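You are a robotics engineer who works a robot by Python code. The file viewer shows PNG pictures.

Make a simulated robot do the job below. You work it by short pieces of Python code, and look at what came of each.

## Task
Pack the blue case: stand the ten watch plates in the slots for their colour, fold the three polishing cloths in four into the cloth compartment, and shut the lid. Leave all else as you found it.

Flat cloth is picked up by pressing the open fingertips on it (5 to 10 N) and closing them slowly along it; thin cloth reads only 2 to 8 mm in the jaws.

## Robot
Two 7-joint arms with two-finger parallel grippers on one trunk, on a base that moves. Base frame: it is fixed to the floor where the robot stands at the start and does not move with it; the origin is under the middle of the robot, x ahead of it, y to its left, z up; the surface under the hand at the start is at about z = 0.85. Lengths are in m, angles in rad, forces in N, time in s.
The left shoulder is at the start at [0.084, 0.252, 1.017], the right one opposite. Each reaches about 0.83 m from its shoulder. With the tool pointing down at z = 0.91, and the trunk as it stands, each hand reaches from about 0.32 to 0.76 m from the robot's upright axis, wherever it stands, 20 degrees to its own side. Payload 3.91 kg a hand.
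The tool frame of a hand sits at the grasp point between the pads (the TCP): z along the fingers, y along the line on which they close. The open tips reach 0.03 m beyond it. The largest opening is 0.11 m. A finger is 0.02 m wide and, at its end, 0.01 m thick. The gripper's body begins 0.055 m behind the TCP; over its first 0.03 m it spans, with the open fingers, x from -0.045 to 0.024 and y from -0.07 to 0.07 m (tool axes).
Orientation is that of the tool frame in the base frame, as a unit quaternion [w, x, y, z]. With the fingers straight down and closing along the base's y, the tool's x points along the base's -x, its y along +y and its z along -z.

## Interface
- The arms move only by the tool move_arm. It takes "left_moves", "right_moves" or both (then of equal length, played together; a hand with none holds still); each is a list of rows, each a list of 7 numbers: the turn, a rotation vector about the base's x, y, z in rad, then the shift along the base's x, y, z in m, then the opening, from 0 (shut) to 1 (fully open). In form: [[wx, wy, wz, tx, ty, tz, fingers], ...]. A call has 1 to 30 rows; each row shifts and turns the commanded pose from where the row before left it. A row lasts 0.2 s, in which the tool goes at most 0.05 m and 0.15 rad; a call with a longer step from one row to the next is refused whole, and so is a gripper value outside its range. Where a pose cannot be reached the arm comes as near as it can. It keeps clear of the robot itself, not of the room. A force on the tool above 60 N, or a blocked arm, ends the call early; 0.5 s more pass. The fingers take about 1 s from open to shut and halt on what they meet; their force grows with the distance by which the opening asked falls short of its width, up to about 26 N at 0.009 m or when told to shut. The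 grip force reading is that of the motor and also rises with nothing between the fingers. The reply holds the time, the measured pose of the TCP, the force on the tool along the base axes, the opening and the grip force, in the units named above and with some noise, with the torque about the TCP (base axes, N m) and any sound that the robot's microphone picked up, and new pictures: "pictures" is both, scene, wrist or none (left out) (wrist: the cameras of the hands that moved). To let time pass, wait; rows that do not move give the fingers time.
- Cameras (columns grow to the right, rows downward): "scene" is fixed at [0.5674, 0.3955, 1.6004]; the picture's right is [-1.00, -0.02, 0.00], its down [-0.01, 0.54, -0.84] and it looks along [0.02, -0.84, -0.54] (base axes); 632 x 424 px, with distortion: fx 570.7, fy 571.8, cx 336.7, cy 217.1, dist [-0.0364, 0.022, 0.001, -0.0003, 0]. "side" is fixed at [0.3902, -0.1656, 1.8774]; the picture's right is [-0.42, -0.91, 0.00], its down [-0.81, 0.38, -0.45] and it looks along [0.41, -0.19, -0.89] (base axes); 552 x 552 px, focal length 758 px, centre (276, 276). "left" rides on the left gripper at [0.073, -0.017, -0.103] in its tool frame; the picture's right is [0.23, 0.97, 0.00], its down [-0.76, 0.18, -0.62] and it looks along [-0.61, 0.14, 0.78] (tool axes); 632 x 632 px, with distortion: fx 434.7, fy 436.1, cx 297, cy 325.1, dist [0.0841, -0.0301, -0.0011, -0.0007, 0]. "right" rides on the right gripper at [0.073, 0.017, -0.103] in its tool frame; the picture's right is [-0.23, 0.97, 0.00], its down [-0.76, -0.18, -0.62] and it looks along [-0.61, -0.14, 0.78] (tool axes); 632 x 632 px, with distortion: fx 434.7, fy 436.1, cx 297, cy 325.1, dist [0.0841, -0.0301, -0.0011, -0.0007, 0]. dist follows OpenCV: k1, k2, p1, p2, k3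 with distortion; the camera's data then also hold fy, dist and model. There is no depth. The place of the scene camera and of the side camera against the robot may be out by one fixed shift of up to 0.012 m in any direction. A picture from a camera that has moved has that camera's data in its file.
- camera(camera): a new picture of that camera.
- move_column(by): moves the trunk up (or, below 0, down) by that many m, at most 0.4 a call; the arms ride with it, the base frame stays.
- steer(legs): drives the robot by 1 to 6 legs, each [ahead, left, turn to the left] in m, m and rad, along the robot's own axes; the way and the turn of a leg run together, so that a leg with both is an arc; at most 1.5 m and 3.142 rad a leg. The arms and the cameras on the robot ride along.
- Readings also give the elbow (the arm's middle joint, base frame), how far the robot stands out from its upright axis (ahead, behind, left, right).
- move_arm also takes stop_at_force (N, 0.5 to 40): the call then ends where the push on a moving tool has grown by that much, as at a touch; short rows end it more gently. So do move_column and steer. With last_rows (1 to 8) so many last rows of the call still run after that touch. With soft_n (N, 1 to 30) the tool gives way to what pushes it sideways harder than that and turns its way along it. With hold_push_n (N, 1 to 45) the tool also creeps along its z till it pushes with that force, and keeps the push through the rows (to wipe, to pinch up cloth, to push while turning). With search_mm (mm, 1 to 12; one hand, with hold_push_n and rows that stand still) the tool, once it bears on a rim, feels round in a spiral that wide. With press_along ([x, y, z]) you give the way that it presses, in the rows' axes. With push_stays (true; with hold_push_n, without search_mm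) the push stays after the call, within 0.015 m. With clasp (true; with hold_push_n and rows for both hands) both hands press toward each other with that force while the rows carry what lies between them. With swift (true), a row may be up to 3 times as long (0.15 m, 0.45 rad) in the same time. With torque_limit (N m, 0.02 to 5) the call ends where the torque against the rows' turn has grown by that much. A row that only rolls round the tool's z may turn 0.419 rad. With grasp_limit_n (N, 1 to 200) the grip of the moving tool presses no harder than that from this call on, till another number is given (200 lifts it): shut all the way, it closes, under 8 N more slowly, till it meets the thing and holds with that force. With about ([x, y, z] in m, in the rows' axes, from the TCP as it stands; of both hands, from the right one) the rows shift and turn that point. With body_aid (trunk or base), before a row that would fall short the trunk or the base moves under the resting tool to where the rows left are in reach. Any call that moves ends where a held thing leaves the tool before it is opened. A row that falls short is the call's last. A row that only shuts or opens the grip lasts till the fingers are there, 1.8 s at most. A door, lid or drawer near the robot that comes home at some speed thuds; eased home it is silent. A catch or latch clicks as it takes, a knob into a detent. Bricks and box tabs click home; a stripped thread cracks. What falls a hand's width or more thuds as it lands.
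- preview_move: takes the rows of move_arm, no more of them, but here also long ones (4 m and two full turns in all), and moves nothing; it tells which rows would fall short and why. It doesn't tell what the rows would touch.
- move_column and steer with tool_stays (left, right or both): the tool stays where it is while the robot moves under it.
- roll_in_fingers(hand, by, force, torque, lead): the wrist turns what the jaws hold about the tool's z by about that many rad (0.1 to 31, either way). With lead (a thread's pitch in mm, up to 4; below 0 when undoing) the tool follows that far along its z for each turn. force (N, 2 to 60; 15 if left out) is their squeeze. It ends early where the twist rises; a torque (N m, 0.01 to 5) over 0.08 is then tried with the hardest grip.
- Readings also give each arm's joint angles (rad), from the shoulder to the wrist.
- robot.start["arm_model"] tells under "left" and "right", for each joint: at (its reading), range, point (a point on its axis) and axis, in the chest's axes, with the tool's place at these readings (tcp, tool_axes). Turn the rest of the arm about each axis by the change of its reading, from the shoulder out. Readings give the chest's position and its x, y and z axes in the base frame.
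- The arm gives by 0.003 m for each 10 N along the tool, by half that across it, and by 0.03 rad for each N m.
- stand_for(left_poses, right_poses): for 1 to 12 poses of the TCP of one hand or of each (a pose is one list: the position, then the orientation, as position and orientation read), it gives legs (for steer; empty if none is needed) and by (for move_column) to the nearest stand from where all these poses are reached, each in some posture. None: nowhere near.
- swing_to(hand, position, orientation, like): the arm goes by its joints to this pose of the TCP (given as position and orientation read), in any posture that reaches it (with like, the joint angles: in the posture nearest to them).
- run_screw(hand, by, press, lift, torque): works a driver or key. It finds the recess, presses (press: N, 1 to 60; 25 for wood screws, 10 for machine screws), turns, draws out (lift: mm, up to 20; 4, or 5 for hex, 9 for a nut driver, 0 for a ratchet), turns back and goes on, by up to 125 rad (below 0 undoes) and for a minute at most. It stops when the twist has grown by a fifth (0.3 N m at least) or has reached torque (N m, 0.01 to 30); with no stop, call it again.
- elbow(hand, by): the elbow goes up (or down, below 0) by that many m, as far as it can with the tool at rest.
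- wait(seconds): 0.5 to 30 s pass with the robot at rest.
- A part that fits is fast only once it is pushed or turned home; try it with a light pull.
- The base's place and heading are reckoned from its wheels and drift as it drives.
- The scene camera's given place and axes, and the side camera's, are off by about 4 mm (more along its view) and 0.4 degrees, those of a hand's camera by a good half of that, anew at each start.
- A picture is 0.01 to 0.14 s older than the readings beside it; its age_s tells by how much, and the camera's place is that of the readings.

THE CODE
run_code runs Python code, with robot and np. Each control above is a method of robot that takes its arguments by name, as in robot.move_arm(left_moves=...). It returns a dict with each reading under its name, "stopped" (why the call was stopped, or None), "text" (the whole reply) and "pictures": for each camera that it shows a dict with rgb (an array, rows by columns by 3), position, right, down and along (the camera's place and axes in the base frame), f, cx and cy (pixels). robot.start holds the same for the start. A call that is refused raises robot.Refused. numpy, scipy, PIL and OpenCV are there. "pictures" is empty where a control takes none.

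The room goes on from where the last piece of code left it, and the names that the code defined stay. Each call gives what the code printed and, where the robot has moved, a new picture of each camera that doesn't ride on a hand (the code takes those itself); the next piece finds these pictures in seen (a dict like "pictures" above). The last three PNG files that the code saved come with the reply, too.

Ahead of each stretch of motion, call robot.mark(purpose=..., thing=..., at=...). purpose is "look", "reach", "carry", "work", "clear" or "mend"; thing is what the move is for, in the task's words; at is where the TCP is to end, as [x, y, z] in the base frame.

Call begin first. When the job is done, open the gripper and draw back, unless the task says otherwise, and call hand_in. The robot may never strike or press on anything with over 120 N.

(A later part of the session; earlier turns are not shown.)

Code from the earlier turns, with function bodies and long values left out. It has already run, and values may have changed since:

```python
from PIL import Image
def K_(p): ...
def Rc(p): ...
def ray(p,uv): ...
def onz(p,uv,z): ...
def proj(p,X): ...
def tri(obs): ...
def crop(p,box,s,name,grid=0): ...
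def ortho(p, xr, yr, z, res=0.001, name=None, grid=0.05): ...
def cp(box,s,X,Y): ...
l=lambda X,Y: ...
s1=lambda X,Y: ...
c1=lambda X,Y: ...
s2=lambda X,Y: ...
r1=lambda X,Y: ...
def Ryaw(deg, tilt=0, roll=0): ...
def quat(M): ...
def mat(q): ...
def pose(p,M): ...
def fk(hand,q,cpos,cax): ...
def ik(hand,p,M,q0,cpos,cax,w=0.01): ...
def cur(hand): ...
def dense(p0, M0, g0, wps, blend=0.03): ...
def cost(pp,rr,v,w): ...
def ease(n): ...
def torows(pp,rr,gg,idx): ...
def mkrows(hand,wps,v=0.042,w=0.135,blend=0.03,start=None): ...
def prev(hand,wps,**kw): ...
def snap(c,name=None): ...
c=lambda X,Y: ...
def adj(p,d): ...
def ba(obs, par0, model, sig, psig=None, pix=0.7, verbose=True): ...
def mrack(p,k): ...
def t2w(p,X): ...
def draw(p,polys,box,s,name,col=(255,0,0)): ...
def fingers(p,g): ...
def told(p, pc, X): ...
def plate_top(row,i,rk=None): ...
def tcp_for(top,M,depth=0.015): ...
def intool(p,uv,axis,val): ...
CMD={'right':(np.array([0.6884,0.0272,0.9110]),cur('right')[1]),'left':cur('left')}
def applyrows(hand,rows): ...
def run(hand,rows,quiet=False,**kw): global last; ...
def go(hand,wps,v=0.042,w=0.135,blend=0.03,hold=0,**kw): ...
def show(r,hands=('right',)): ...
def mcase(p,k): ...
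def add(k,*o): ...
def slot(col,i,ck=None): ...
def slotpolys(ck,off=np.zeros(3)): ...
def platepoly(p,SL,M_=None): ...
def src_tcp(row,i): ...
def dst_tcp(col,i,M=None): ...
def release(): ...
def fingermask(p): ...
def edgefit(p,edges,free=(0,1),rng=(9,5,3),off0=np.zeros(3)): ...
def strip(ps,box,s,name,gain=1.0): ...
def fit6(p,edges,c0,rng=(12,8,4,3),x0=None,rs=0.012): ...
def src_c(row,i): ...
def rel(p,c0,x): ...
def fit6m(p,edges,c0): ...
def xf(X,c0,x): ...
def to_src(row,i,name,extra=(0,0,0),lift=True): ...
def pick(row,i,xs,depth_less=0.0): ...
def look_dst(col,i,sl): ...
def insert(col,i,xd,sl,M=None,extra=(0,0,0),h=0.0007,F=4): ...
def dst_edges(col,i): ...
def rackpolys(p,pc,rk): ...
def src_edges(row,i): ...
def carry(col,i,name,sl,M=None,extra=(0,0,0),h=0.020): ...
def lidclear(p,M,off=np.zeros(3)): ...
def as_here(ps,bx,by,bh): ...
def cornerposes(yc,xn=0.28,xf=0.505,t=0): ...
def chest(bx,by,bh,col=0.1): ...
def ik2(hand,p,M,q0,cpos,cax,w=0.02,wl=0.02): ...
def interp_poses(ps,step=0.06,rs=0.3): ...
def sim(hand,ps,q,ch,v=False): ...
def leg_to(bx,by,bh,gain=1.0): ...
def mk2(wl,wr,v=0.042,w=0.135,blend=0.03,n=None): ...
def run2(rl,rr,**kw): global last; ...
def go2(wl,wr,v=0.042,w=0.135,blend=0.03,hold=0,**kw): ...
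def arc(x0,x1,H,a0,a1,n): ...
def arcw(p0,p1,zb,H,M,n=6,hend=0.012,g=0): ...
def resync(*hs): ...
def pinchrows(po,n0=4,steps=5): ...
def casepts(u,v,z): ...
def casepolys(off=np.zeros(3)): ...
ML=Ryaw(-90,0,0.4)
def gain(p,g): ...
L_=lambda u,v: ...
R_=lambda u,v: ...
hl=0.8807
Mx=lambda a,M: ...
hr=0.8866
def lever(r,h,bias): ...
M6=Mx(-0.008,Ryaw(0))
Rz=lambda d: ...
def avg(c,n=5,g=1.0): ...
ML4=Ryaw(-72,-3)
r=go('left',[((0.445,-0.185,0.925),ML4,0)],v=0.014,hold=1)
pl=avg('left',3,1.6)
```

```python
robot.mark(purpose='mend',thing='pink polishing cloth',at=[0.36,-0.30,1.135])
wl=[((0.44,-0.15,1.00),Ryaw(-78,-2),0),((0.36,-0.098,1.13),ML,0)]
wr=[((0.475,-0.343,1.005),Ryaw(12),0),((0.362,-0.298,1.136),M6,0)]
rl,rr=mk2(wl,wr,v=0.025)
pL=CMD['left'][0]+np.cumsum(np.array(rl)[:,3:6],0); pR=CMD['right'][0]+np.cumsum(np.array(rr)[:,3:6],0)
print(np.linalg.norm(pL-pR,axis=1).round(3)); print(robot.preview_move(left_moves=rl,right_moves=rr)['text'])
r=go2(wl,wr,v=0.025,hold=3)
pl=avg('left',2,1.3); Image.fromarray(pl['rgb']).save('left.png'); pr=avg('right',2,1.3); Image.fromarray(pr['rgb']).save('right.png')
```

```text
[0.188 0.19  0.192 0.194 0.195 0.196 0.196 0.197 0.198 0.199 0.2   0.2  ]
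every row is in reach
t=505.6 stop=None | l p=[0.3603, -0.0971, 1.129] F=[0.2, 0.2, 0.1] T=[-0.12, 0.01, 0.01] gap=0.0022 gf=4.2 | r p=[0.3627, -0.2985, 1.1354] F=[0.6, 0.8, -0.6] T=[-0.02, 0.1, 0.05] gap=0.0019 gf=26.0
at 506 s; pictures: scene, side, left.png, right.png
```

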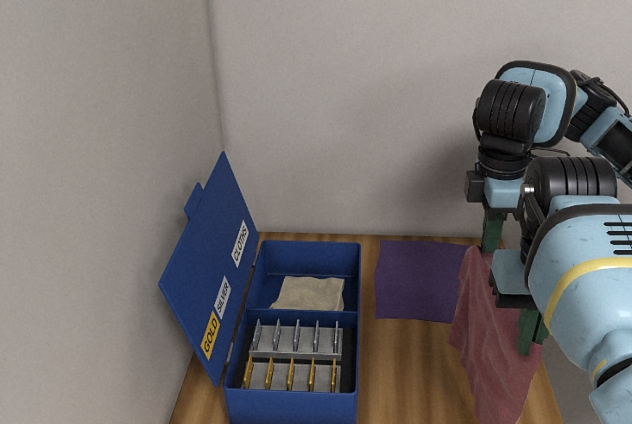

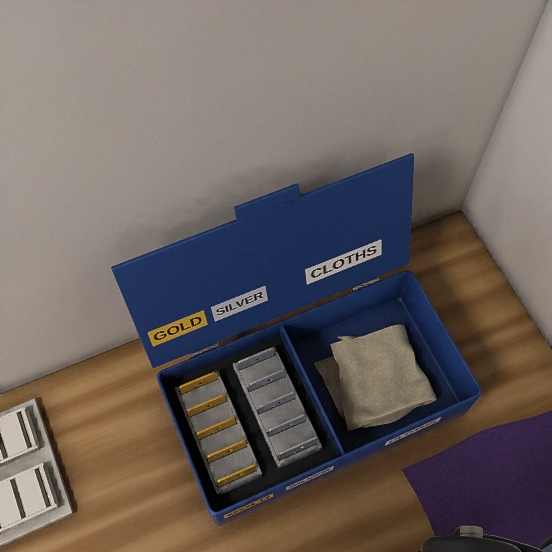

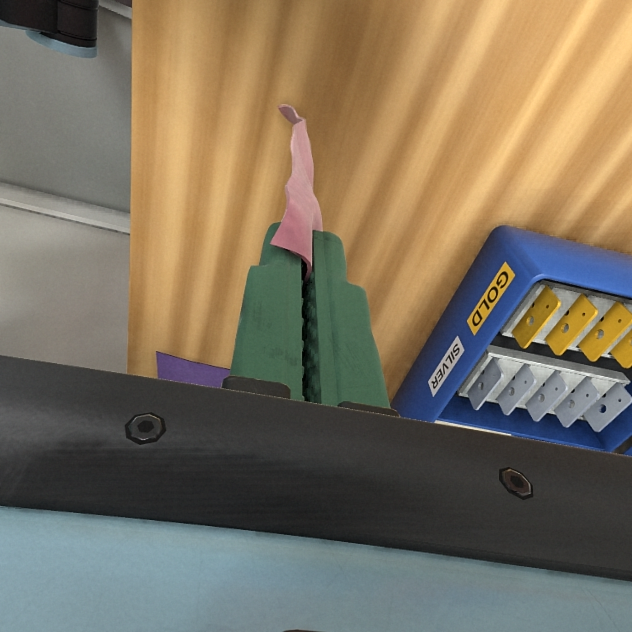

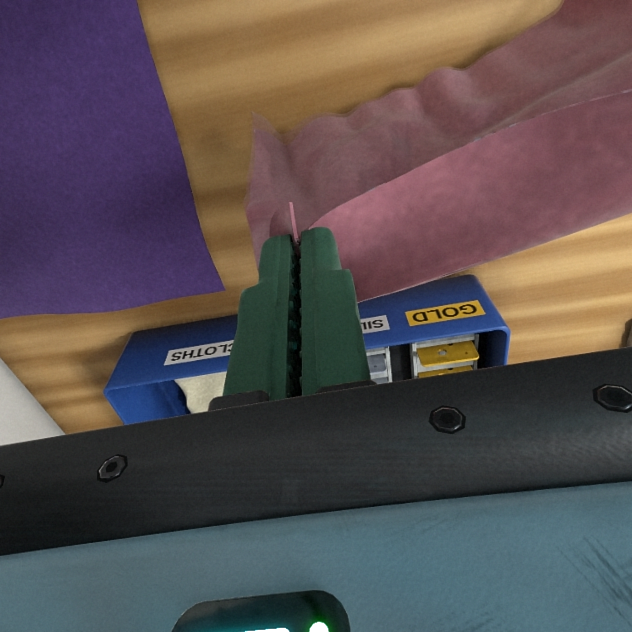

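```python
pr=avg('right',4,1.4); crop(pr,(220,0,632,320),3,'r_c.png',grid=20)
psc=avg('scene',5,1.4); crop(psc,(430,220,580,424),5,'sc.png',grid=10)
print(tri([(pr,(252,113)),(psc,(449,343))]))
print(onz(pr,[(252,113),(285,135),(330,115),(400,88),(460,68),(520,35),(560,8)],0.868).round(3))
pl=avg('left',2,1.3); print(onz(pl,[(280,105),(300,120)],0.86).round(3))
```

```text
(array([ 0.3757, -0.3427,  0.8539]), [array([-2.1, 11.3]), array([4.1, 2.4])])
[[ 0.365 -0.337  0.868]
 [ 0.386 -0.315  0.868]
 [ 0.38  -0.278  0.868]
 [ 0.374 -0.224  0.868]
 [ 0.372 -0.181  0.868]
 [ 0.362 -0.142  0.868]
 [ 0.353 -0.118  0.868]]
[[ 0.348 -0.105  0.86 ]
 [ 0.366 -0.111  0.86 ]]
at 507 s; pictures: r_c.png, sc.png
```

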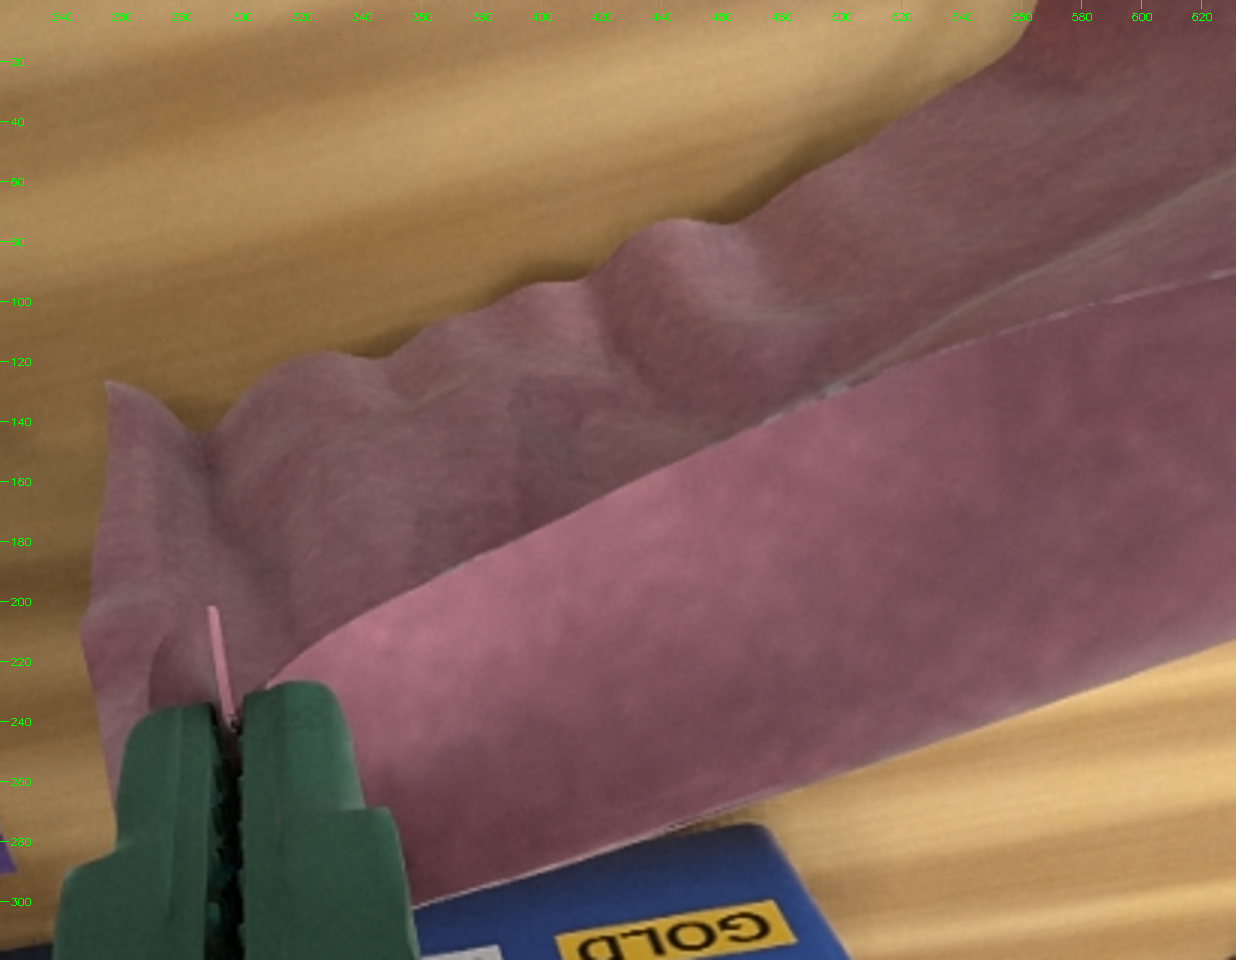

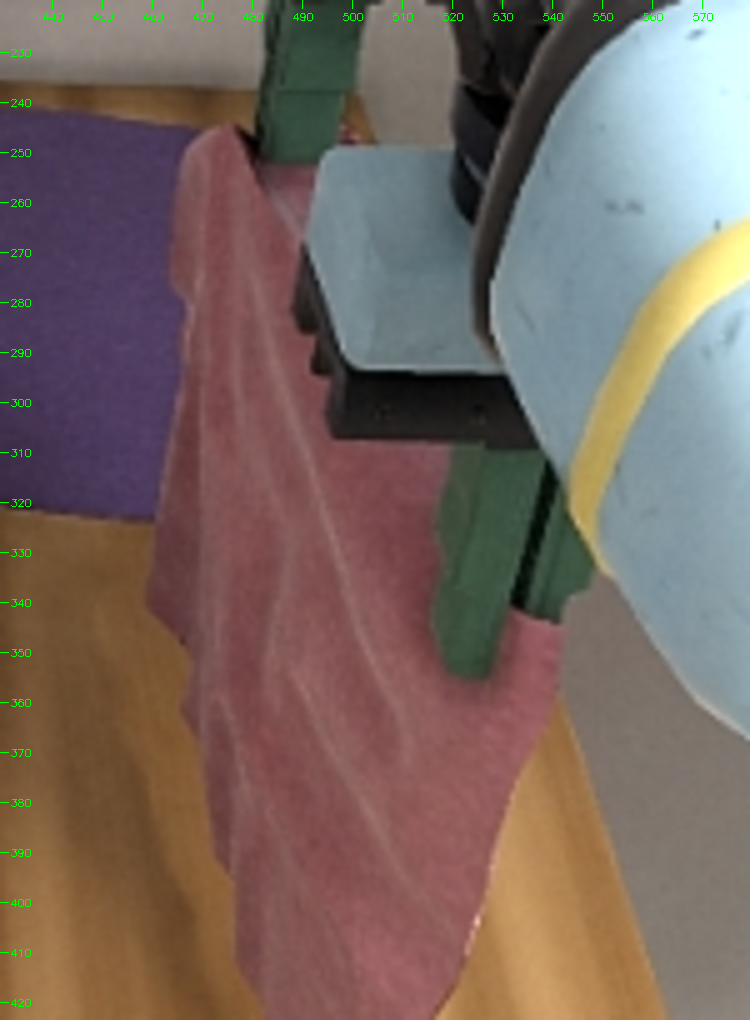

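```python
robot.mark(purpose='work',thing='pink polishing cloth',at=[0.466,-0.30,hr+0.11])
wl=[((0.362,-0.096,hl+0.243),ML,0),((0.485,-0.096,hl+0.126),ML,0)]
wr=[((0.352,-0.299,hr+0.228),M6,0),((0.468,-0.299,hr+0.110),M6,0)]
r=go2(wl,wr,v=0.018,blend=0.01,hold=2)
pr=avg('right',2,1.3); Image.fromarray(pr['rgb']).save('right.png')
psc=avg('scene',4,1.4); crop(psc,(350,230,580,424),4,'sc.png',grid=10)
pl=avg('left',2,1.3); Image.fromarray(pl['rgb']).save('left.png')
```

```text
t=510.0 stop=None | l p=[0.485, -0.0951, 1.0048] F=[0.0, -0.1, -0.2] T=[-0.12, 0.0, 0.02] gap=0.0022 gf=3.9 | r p=[0.4689, -0.2994, 0.9954] F=[0.4, 1.1, -0.2] T=[0.0, 0.06, 0.05] gap=0.0019 gf=26.4
at 510 s; pictures: scene, side, right.png, sc.png, left.png
```

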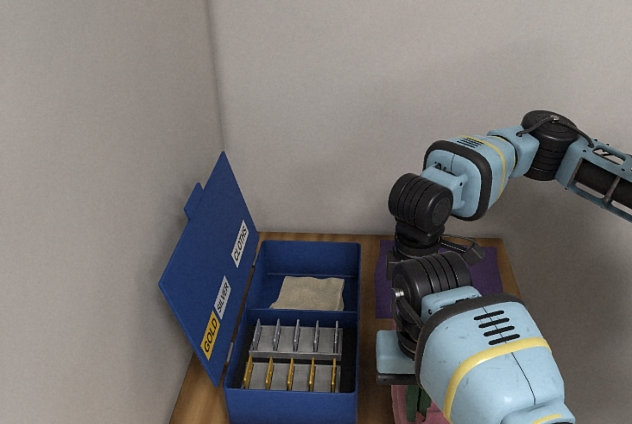

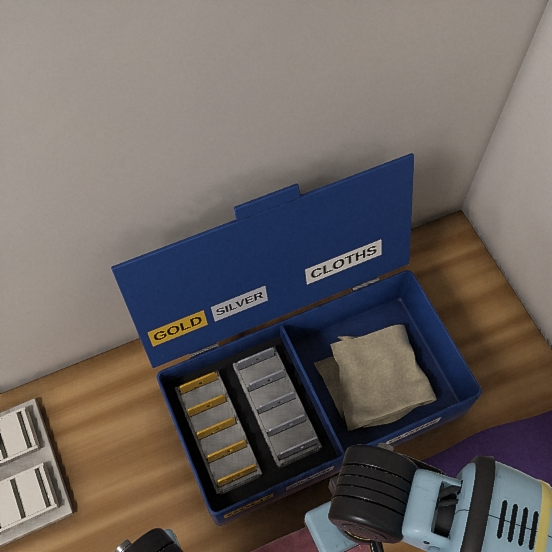

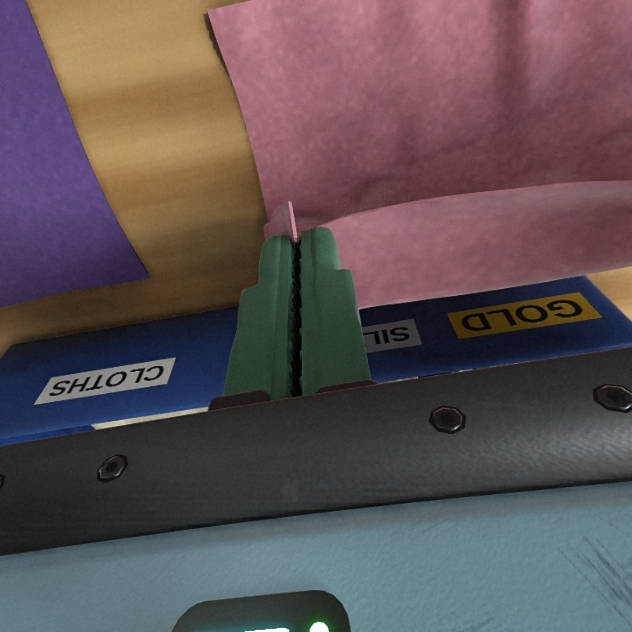

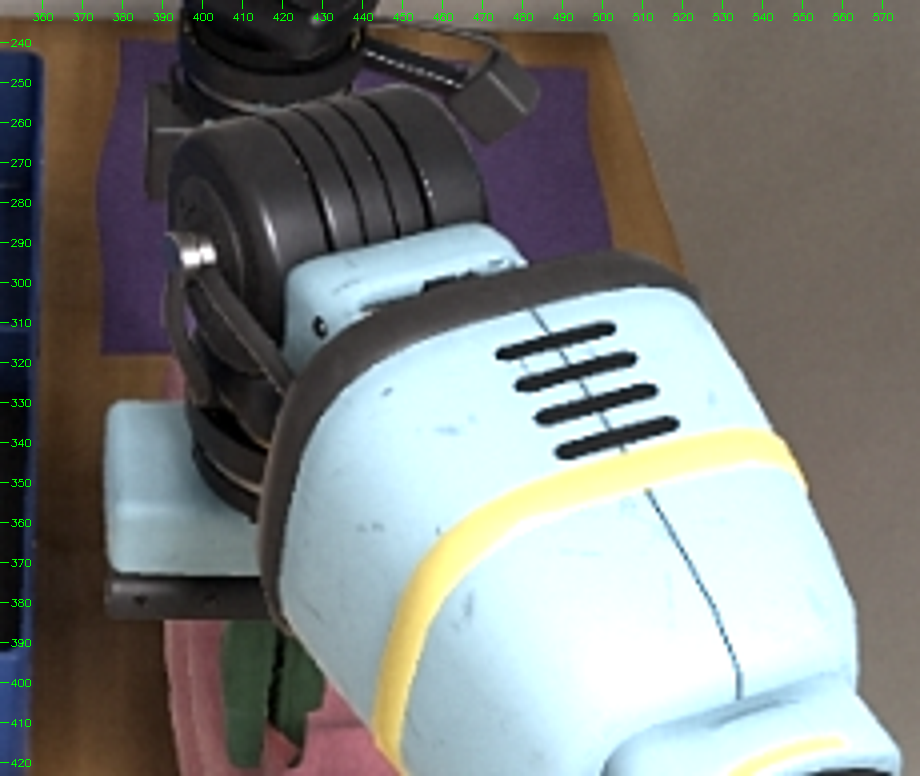

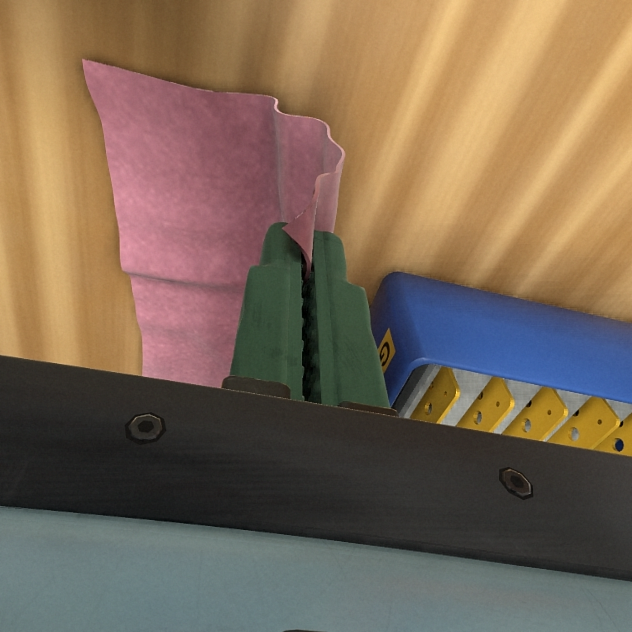

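```python
print('L',onz(pl,[(83,60),(100,130),(122,270),(143,375),(200,91),(275,97),(322,121)],0.853).round(3))
print('R',onz(pr,[(208,13),(243,3),(235,90),(265,225)],0.859).round(3))
a=ortho(pl,(0.32,0.56),(-0.36,-0.04),0.853,res=0.0004,name='o_l.png',grid=0.02)
pg=avg('left',4,1.3); crop(pg,(200,60,400,300),4,'l_c.png',grid=20)
```

```text
L [[ 0.373 -0.082  0.853]
 [ 0.379 -0.114  0.853]
 [ 0.389 -0.201  0.853]
 [ 0.404 -0.299  0.853]
 [ 0.43  -0.081  0.853]
 [ 0.468 -0.075  0.853]
 [ 0.495 -0.08   0.853]]
R [[ 0.403 -0.325  0.859]
 [ 0.403 -0.309  0.859]
 [ 0.433 -0.323  0.859]
 [ 0.504 -0.328  0.859]]
at 510 s; pictures: o_l.png, l_c.png
```

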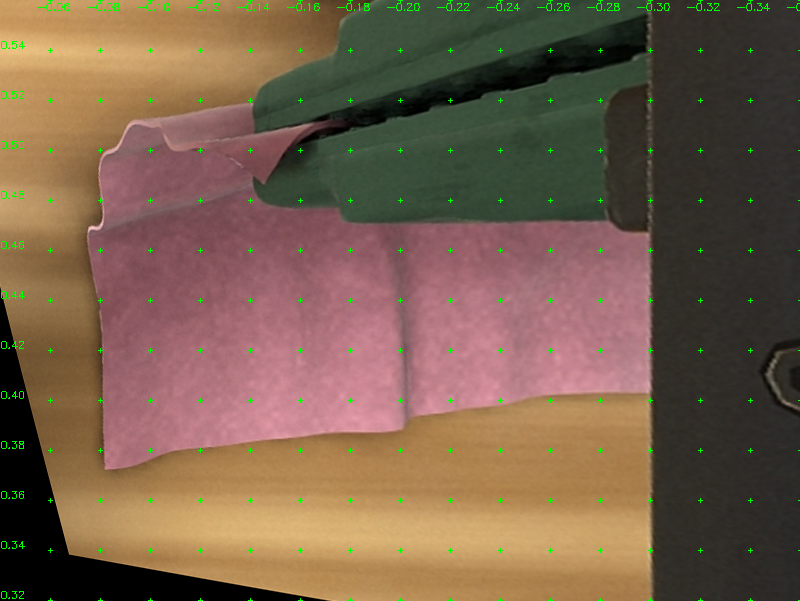

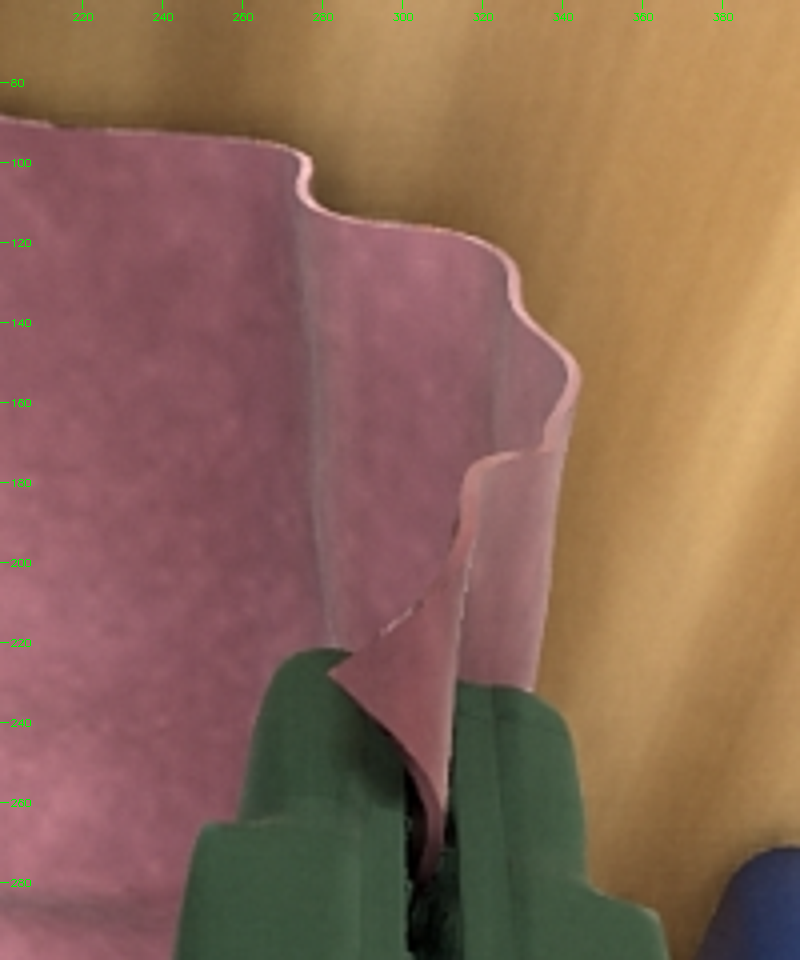

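```python
robot.mark(purpose='work',thing='pink polishing cloth',at=[0.425,-0.30,hr+0.005])
wl=[((0.508,-0.096,hl+0.120),ML,0)]
wr=[((0.500,-0.299,hr+0.090),M6,0)]
r=go2(wl,wr,v=0.016)
wl=[((0.462,-0.097,hl+0.102),ML,0),((0.418,-0.098,hl+0.05),ML,0)]
wr=[((0.472,-0.300,hr+0.078),M6,0),((0.445,-0.300,hr+0.042),M6,0)]
r=go2(wl,wr,v=0.016,hold=1)
pr=avg('right',2,1.3); Image.fromarray(pr['rgb']).save('right.png')
pl=avg('left',2,1.3); Image.fromarray(pl['rgb']).save('left.png')
a=ortho(pl,(0.32,0.56),(-0.36,-0.04),0.853,res=0.0004,name='o_l.png',grid=0.02)
```

```text
t=511.3 stop=None | l p=[0.5075, -0.0951, 0.9991] F=[0.1, -1.7, -0.5] T=[-0.16, 0.0, 0.01] gap=0.0022 gf=3.7 | r p=[0.5015, -0.2993, 0.9758] F=[0.4, 2.8, 0.3] T=[0.03, 0.06, 0.06] gap=0.0019 gf=26.3
t=513.6 stop=None | l p=[0.4173, -0.097, 0.929] F=[0.6, -1.4, -0.2] T=[-0.15, -0.01, 0.02] gap=0.0022 gf=3.4 | r p=[0.4462, -0.3001, 0.9273] F=[-0.2, 2.2, 0.1] T=[0.03, 0.06, 0.07] gap=0.0019 gf=26.0
at 514 s; pictures: scene, side, right.png, left.png, o_l.png
```

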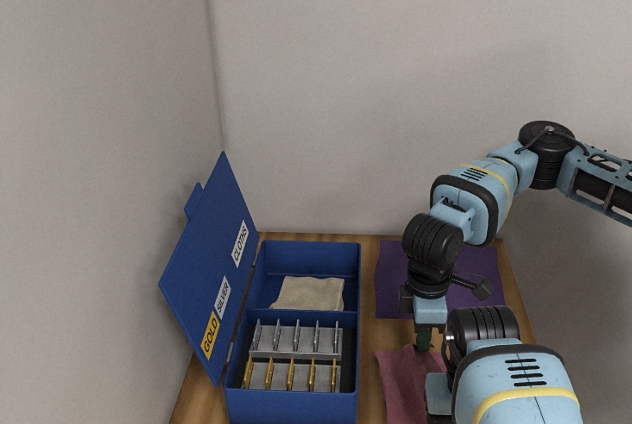

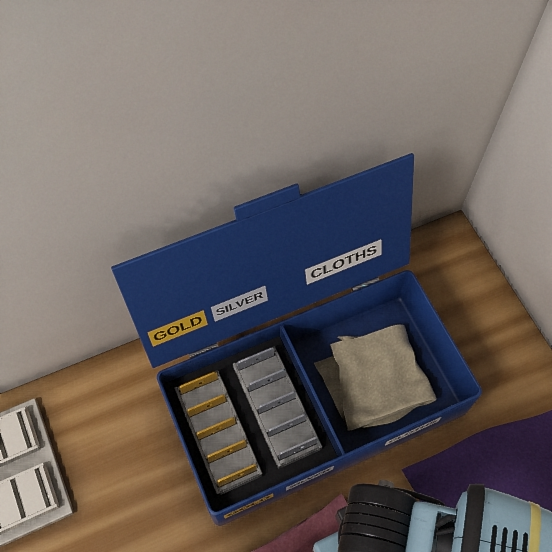

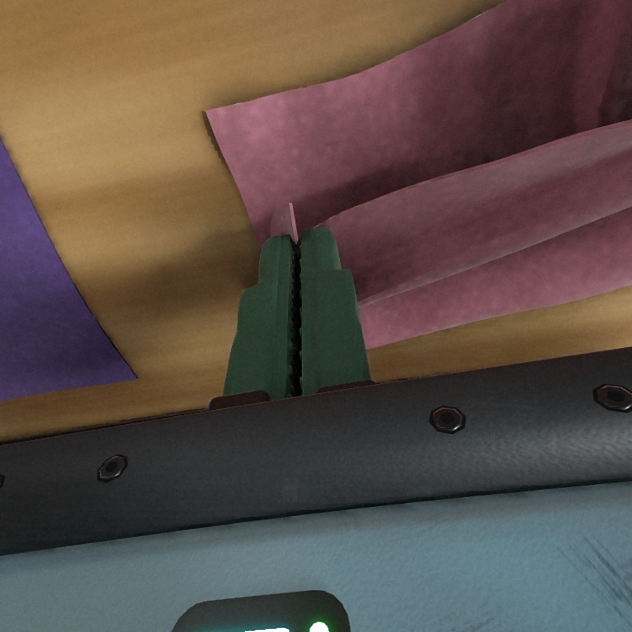

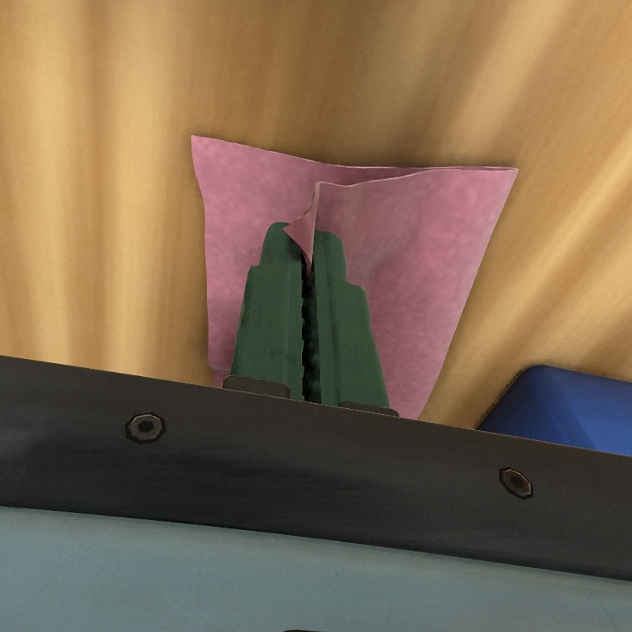

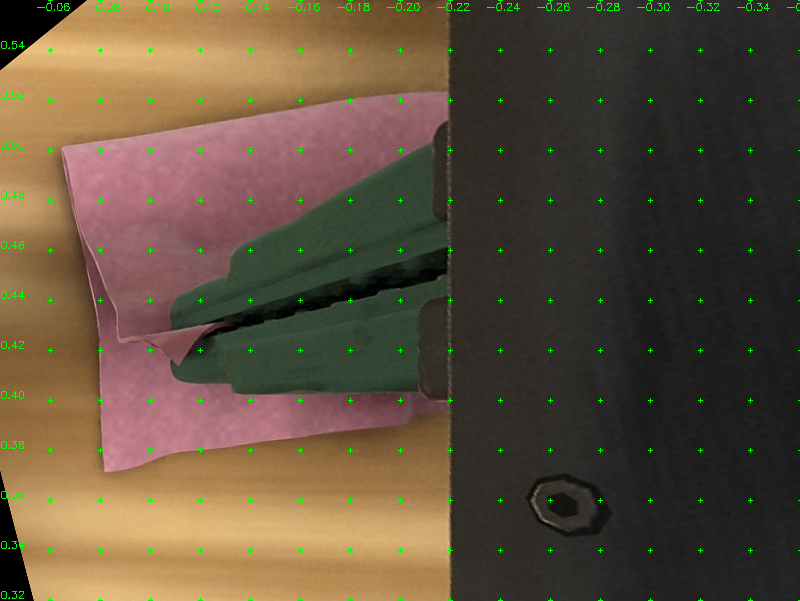

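```python
wl=[((0.389,-0.099,hl+0.006),ML,0)]
wr=[((0.427,-0.302,hr+0.004),M6,0)]
r=go2(wl,wr,v=0.014,hold=1)
pl=avg('left',2,1.3); crop(pl,(120,60,560,420),2,'l_c0.png')
robot.mark(purpose='clear',thing='pink polishing cloth',at=[0.42,-0.30,hr+0.05])
r=run2([[0,0,0,0,0,0,0.12]],[[0,0,0,0,0,-0.001,0.12]])
r=go2([((0.368,-0.099,hl+0.005),ML,0.12),((0.362,-0.09,hl+0.04),ML,0.2)],[((0.427,-0.320,hr+0.004),M6,0.14),((0.425,-0.322,hr+0.04),M6,0.2)],v=0.016,blend=0.006)
pr=avg('right',2,1.3); Image.fromarray(pr['rgb']).save('right.png')
pl=avg('left',2,1.3); Image.fromarray(pl['rgb']).save('left.png')
```

```text
t=515.1 stop=None | l p=[0.3896, -0.0988, 0.8858] F=[1.3, -2.1, 2.1] T=[-0.2, -0.02, 0.03] gap=0.0022 gf=4.0 | r p=[0.4279, -0.3019, 0.8896] F=[-0.1, 3.4, 0.1] T=[0.02, 0.11, 0.08] gap=0.0019 gf=26.4
t=515.6 stop=None | l p=[0.3884, -0.0973, 0.8844] F=[0.3, 0.7, 0.3] T=[-0.11, 0.03, 0.02] gap=0.0134 gf=0.0 | r p=[0.4278, -0.3031, 0.889] F=[0.4, 0.9, 0.9] T=[-0.05, 0.05, 0.02] gap=0.0128 gf=0.1
t=517.1 stop=None | l p=[0.3619, -0.0885, 0.9194] F=[0.3, 0.6, 0.2] T=[-0.09, 0.02, 0.01] gap=0.0205 gf=0.1 | r p=[0.426, -0.3223, 0.9257] F=[0.3, 0.4, -0.2] T=[-0.04, 0.04, 0.01] gap=0.0214 gf=0.0
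at 517 s; pictures: scene, side, l_c0.png, right.png, left.png
```

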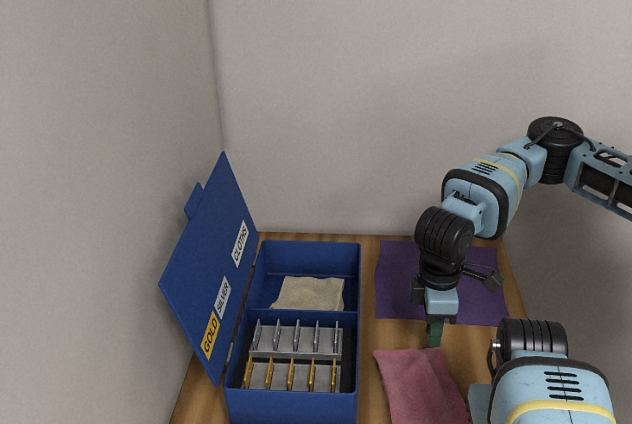

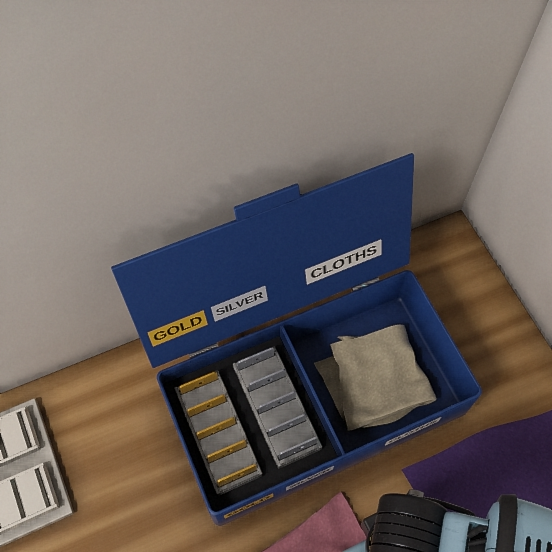

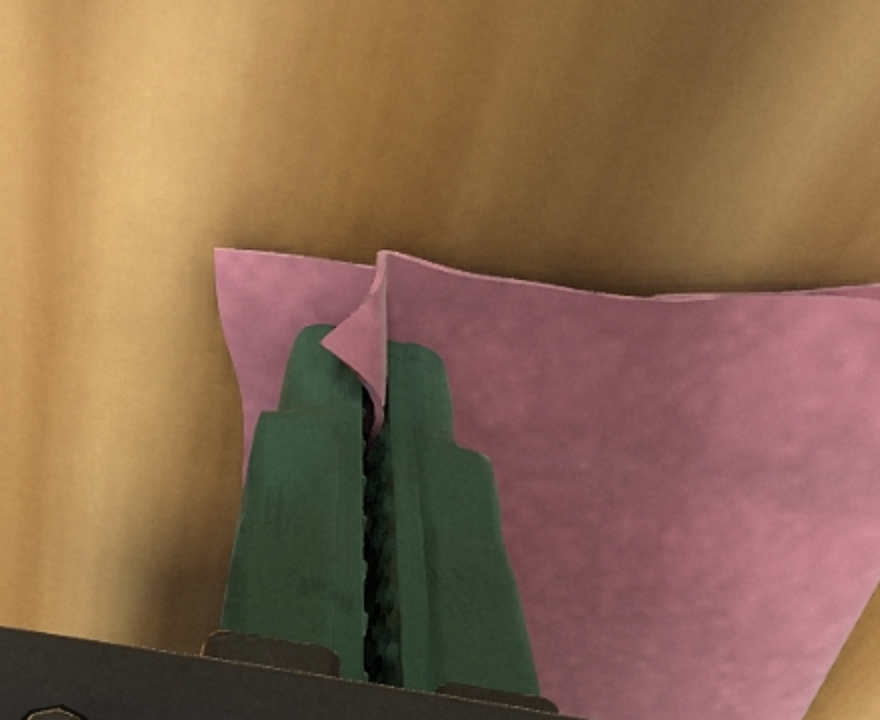

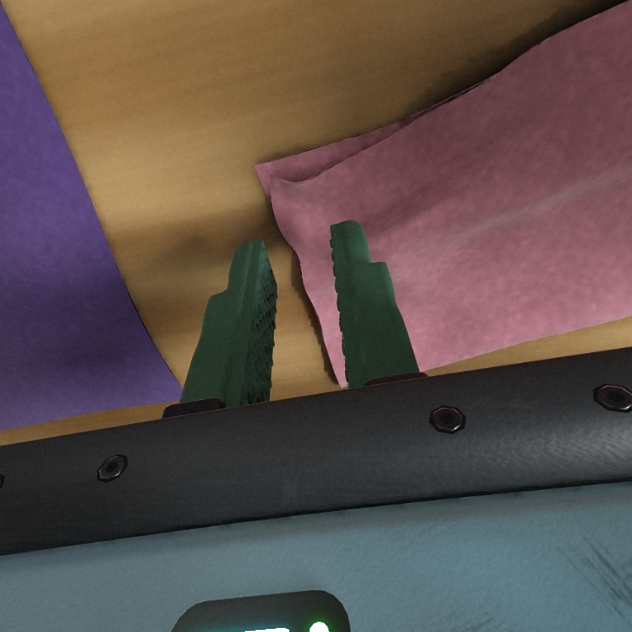

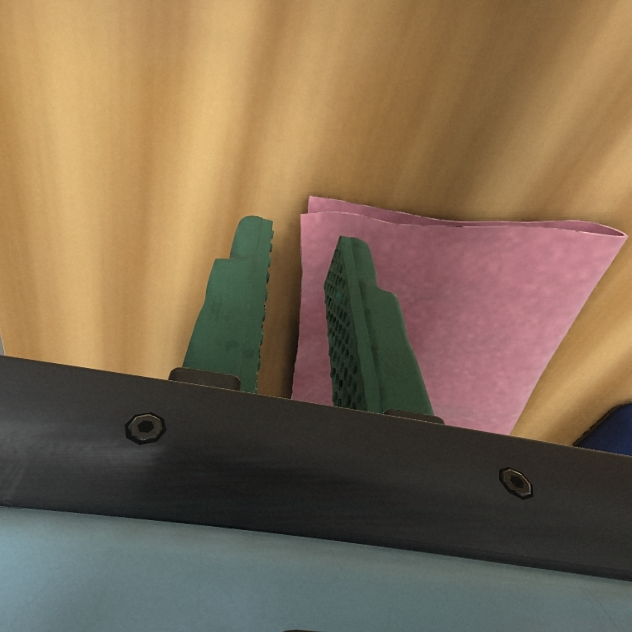

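```python
M7=Rz(6)@M6
robot.mark(purpose='reach',thing='pink polishing cloth',at=[0.453,-0.198,hr+0.002])
r=go2([((0.36,-0.02,0.97),ML,0.3),((0.36,0.06,1.0),ML,0.31)],[((0.435,-0.28,0.96),M6,0.4),((0.450,-0.200,0.965),M7,0.66)],v=0.035,hold=1)
pr=avg('right',3,1.3); Image.fromarray(pr['rgb']).save('right.png')
a=ortho(pr,(0.33,0.57),(-0.36,-0.04),0.860,res=0.0004,name='o_r.png',grid=0.02)
psc=avg('scene',4,1.4); crop(psc,(350,280,520,424),5,'sc.png',grid=10)
```

```text
t=519.0 stop=None | l p=[0.3596, 0.0605, 0.9984] F=[0.0, 0.6, 0.1] T=[-0.08, 0.0, 0.01] gap=0.0326 gf=0.1 | r p=[0.4511, -0.2006, 0.9645] F=[0.1, 0.2, 0.1] T=[-0.02, 0.02, 0.01] gap=0.0730 gf=0.1
at 519 s; pictures: scene, side, right.png, o_r.png, sc.png
```

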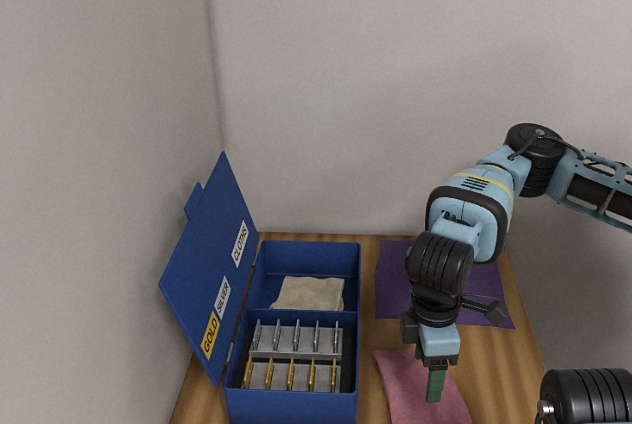

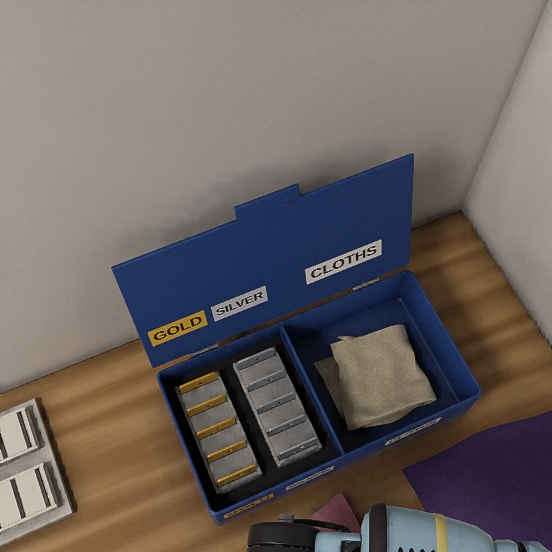

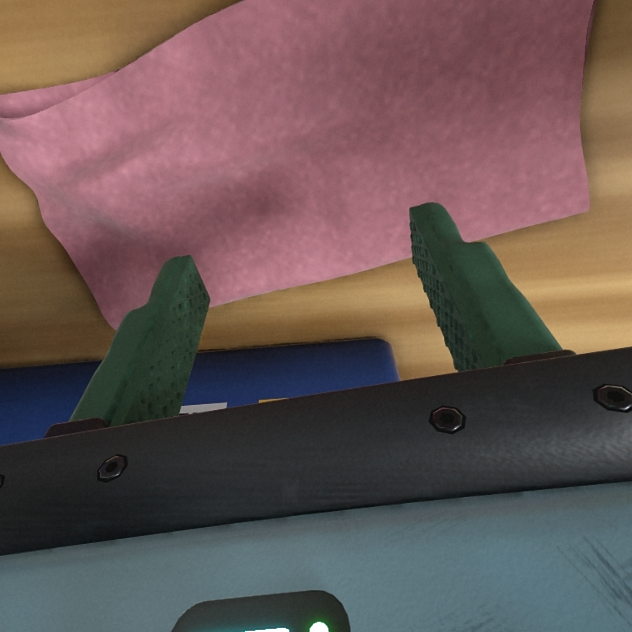

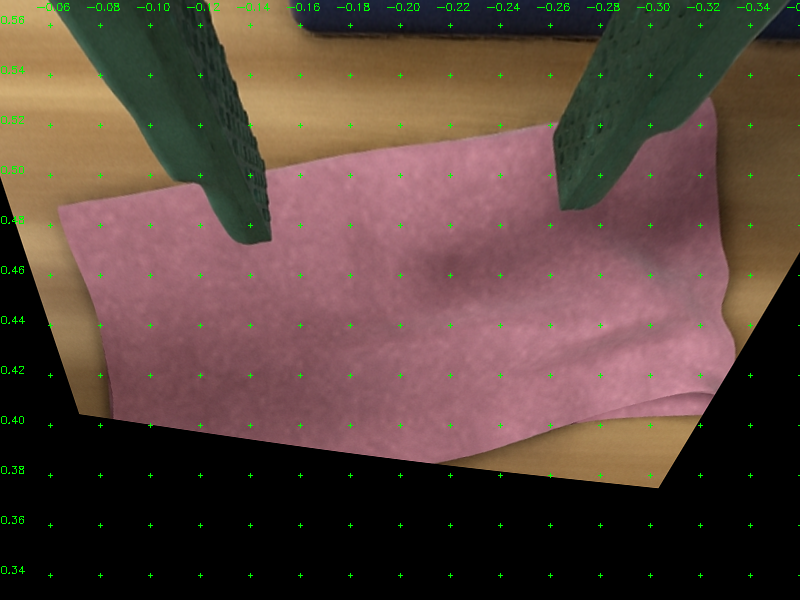

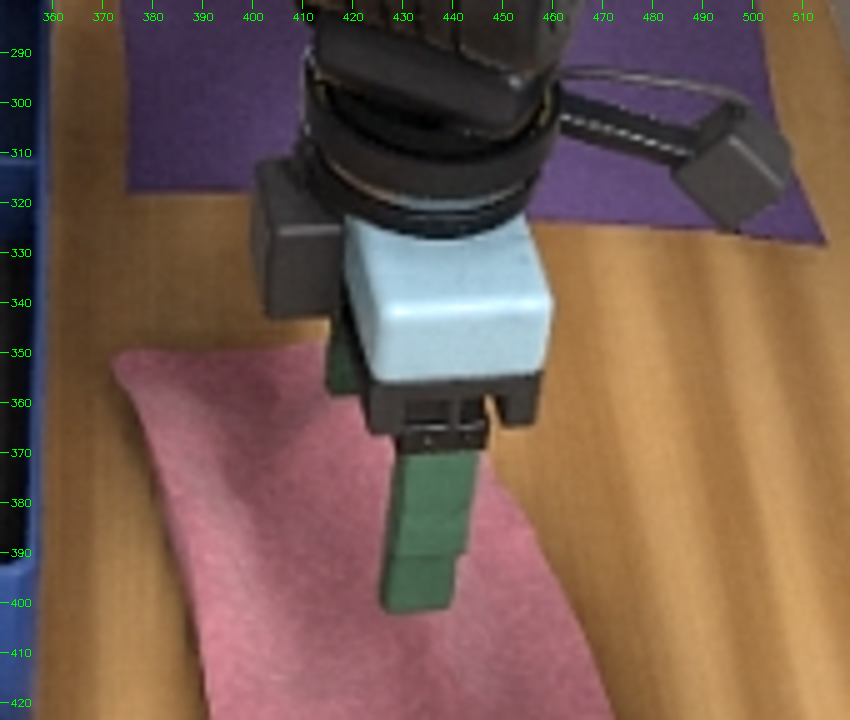

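```python
M7=Rz(7)@M6
r=go('right',[((0.449,-0.200,hr+0.007),M7,0.66)],v=0.03,hold=1)
F0=np.array(r['right_contact_force']);T0=np.array(r['right_wrist_torque'])
r=run('right',[[0,0,0,0,0,0,0.66]]*5,hold_push_n=6)
def ylever(r,h,F0,T0):
    Mt=cur(h)[1]; Ft=Mt.T@(np.array(r[h+'_contact_force'])-F0); Tt=Mt.T@(np.array(r[h+'_wrist_torque'])-T0)
    return round((Tt[0]+0.03*Ft[1])/Ft[2],4), round((-Tt[1]+0.03*Ft[0])/Ft[2],4)
print(ylever(r,'right',F0,T0))
pr=avg('right',2,1.3); Image.fromarray(pr['rgb']).save('right.png')
```

```text
t=520.3 stop=None | r p=[0.4495, -0.2005, 0.8926] F=[0.2, 0.5, -0.1] T=[-0.05, 0.03, 0.02] gap=0.0730 gf=0.0
resync [-0.0005  0.0005  0.006 ]
t=521.4 stop=None | r p=[0.4495, -0.2005, 0.8876] F=[-0.5, -0.1, 6.5] T=[-0.08, 0.07, 0.01] gap=0.0730 gf=0.0
(np.float64(-0.0013), np.float64(0.0031))
at 521 s; pictures: scene, side, right.png
```

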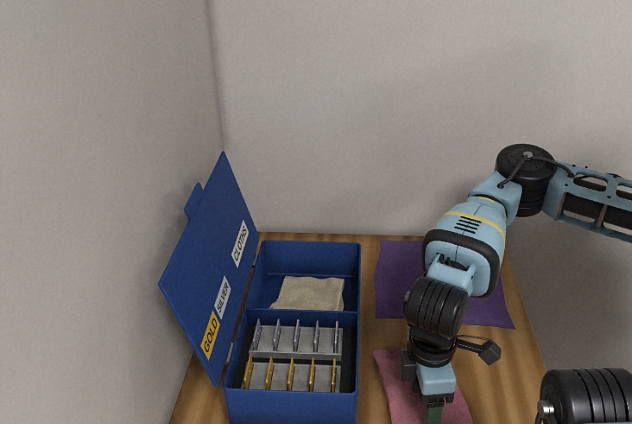

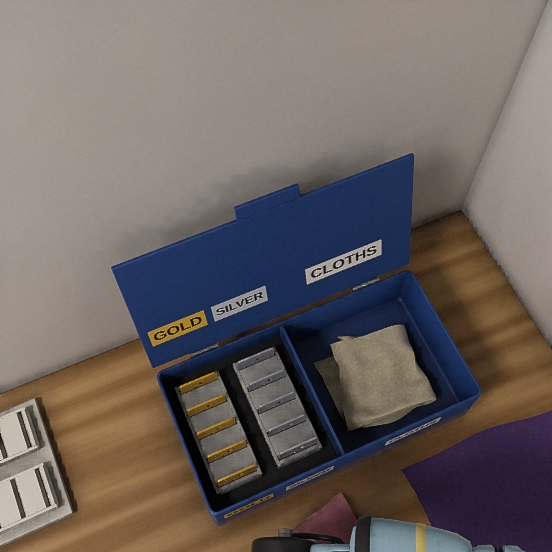

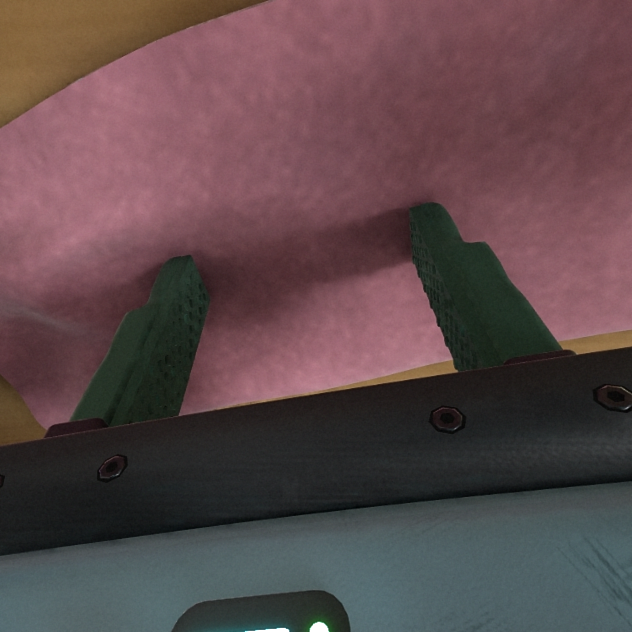

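```python
robot.mark(purpose='work',thing='pink polishing cloth',at=[0.449,-0.200,hr+0.004])
r=run('right',[[0,0,0,0,0,0,float(g)] for g in np.linspace(0.62,0.22,11)],hold_push_n=6)
pr=avg('right',3,1.4); Image.fromarray(pr['rgb']).save('right.png')
psc=avg('scene',4,1.4); crop(psc,(350,300,520,424),5,'sc.png',grid=10)
```

```text
resync [-0.0008 -0.0001 -0.0003]
t=524.4 stop=None | r p=[0.4503, -0.2004, 0.8879] F=[1.2, 1.1, 6.2] T=[-0.08, 0.04, 0.03] gap=0.0240 gf=0.4
at 524 s; pictures: scene, side, right.png, sc.png
```

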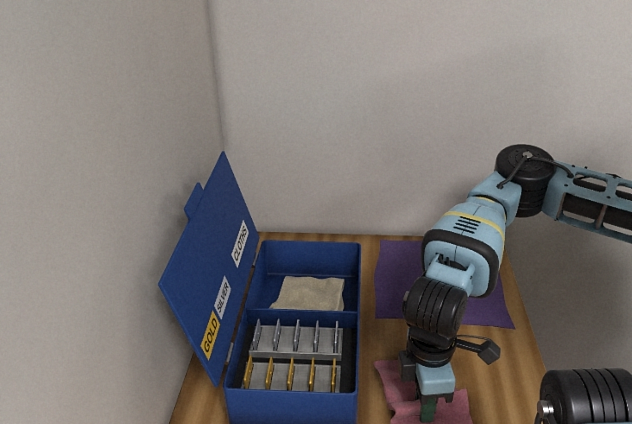

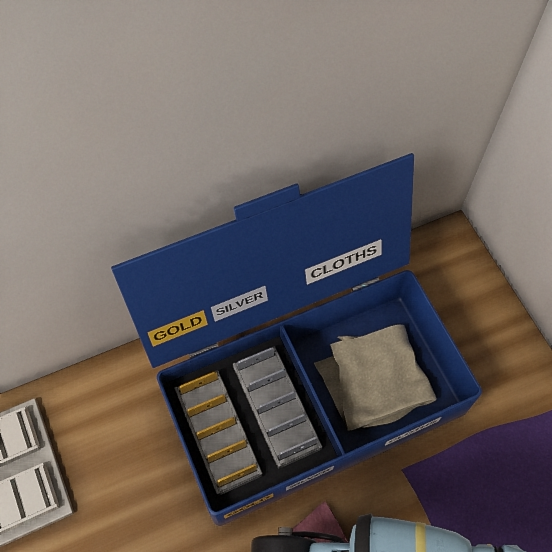

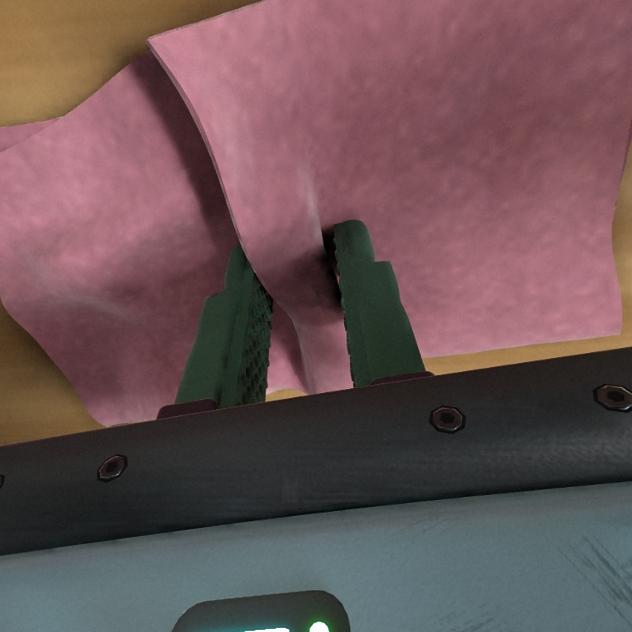

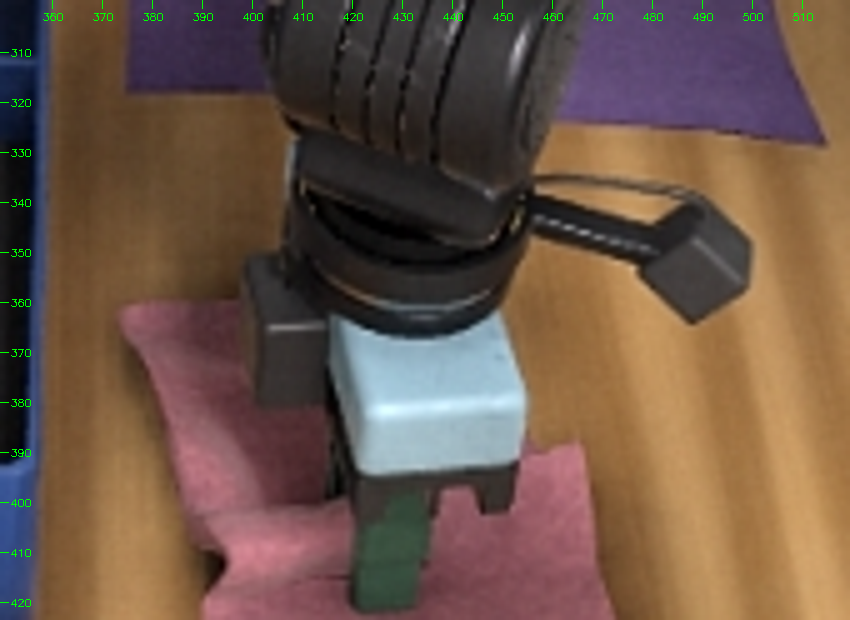

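```python
CMD['right']=(cur('right')[0]-[0,0,0.002],CMD['right'][1])
r=run('right',[[0,0,0,0,0,0.002,0.22],[0,0,0,0,0,0.002,0.22],[0,0,0,0,0,0.0005,0.17],[0,0,0,0,0,0,0.12],[0,0,0,0,0,0,0.0],[0,0,0,0,0,0,0.0]])
pr=avg('right',3,1.4); Image.fromarray(pr['rgb']).save('right.png')
psc=avg('scene',4,1.4); crop(psc,(350,300,520,424),5,'sc.png',grid=10)
```

```text
t=530.9 stop=None | r p=[0.4502, -0.2005, 0.8901] F=[0.4, 0.2, -0.2] T=[-0.03, 0.06, 0.01] gap=0.0048 gf=2.9
at 531 s; pictures: scene, side, right.png, sc.png
```

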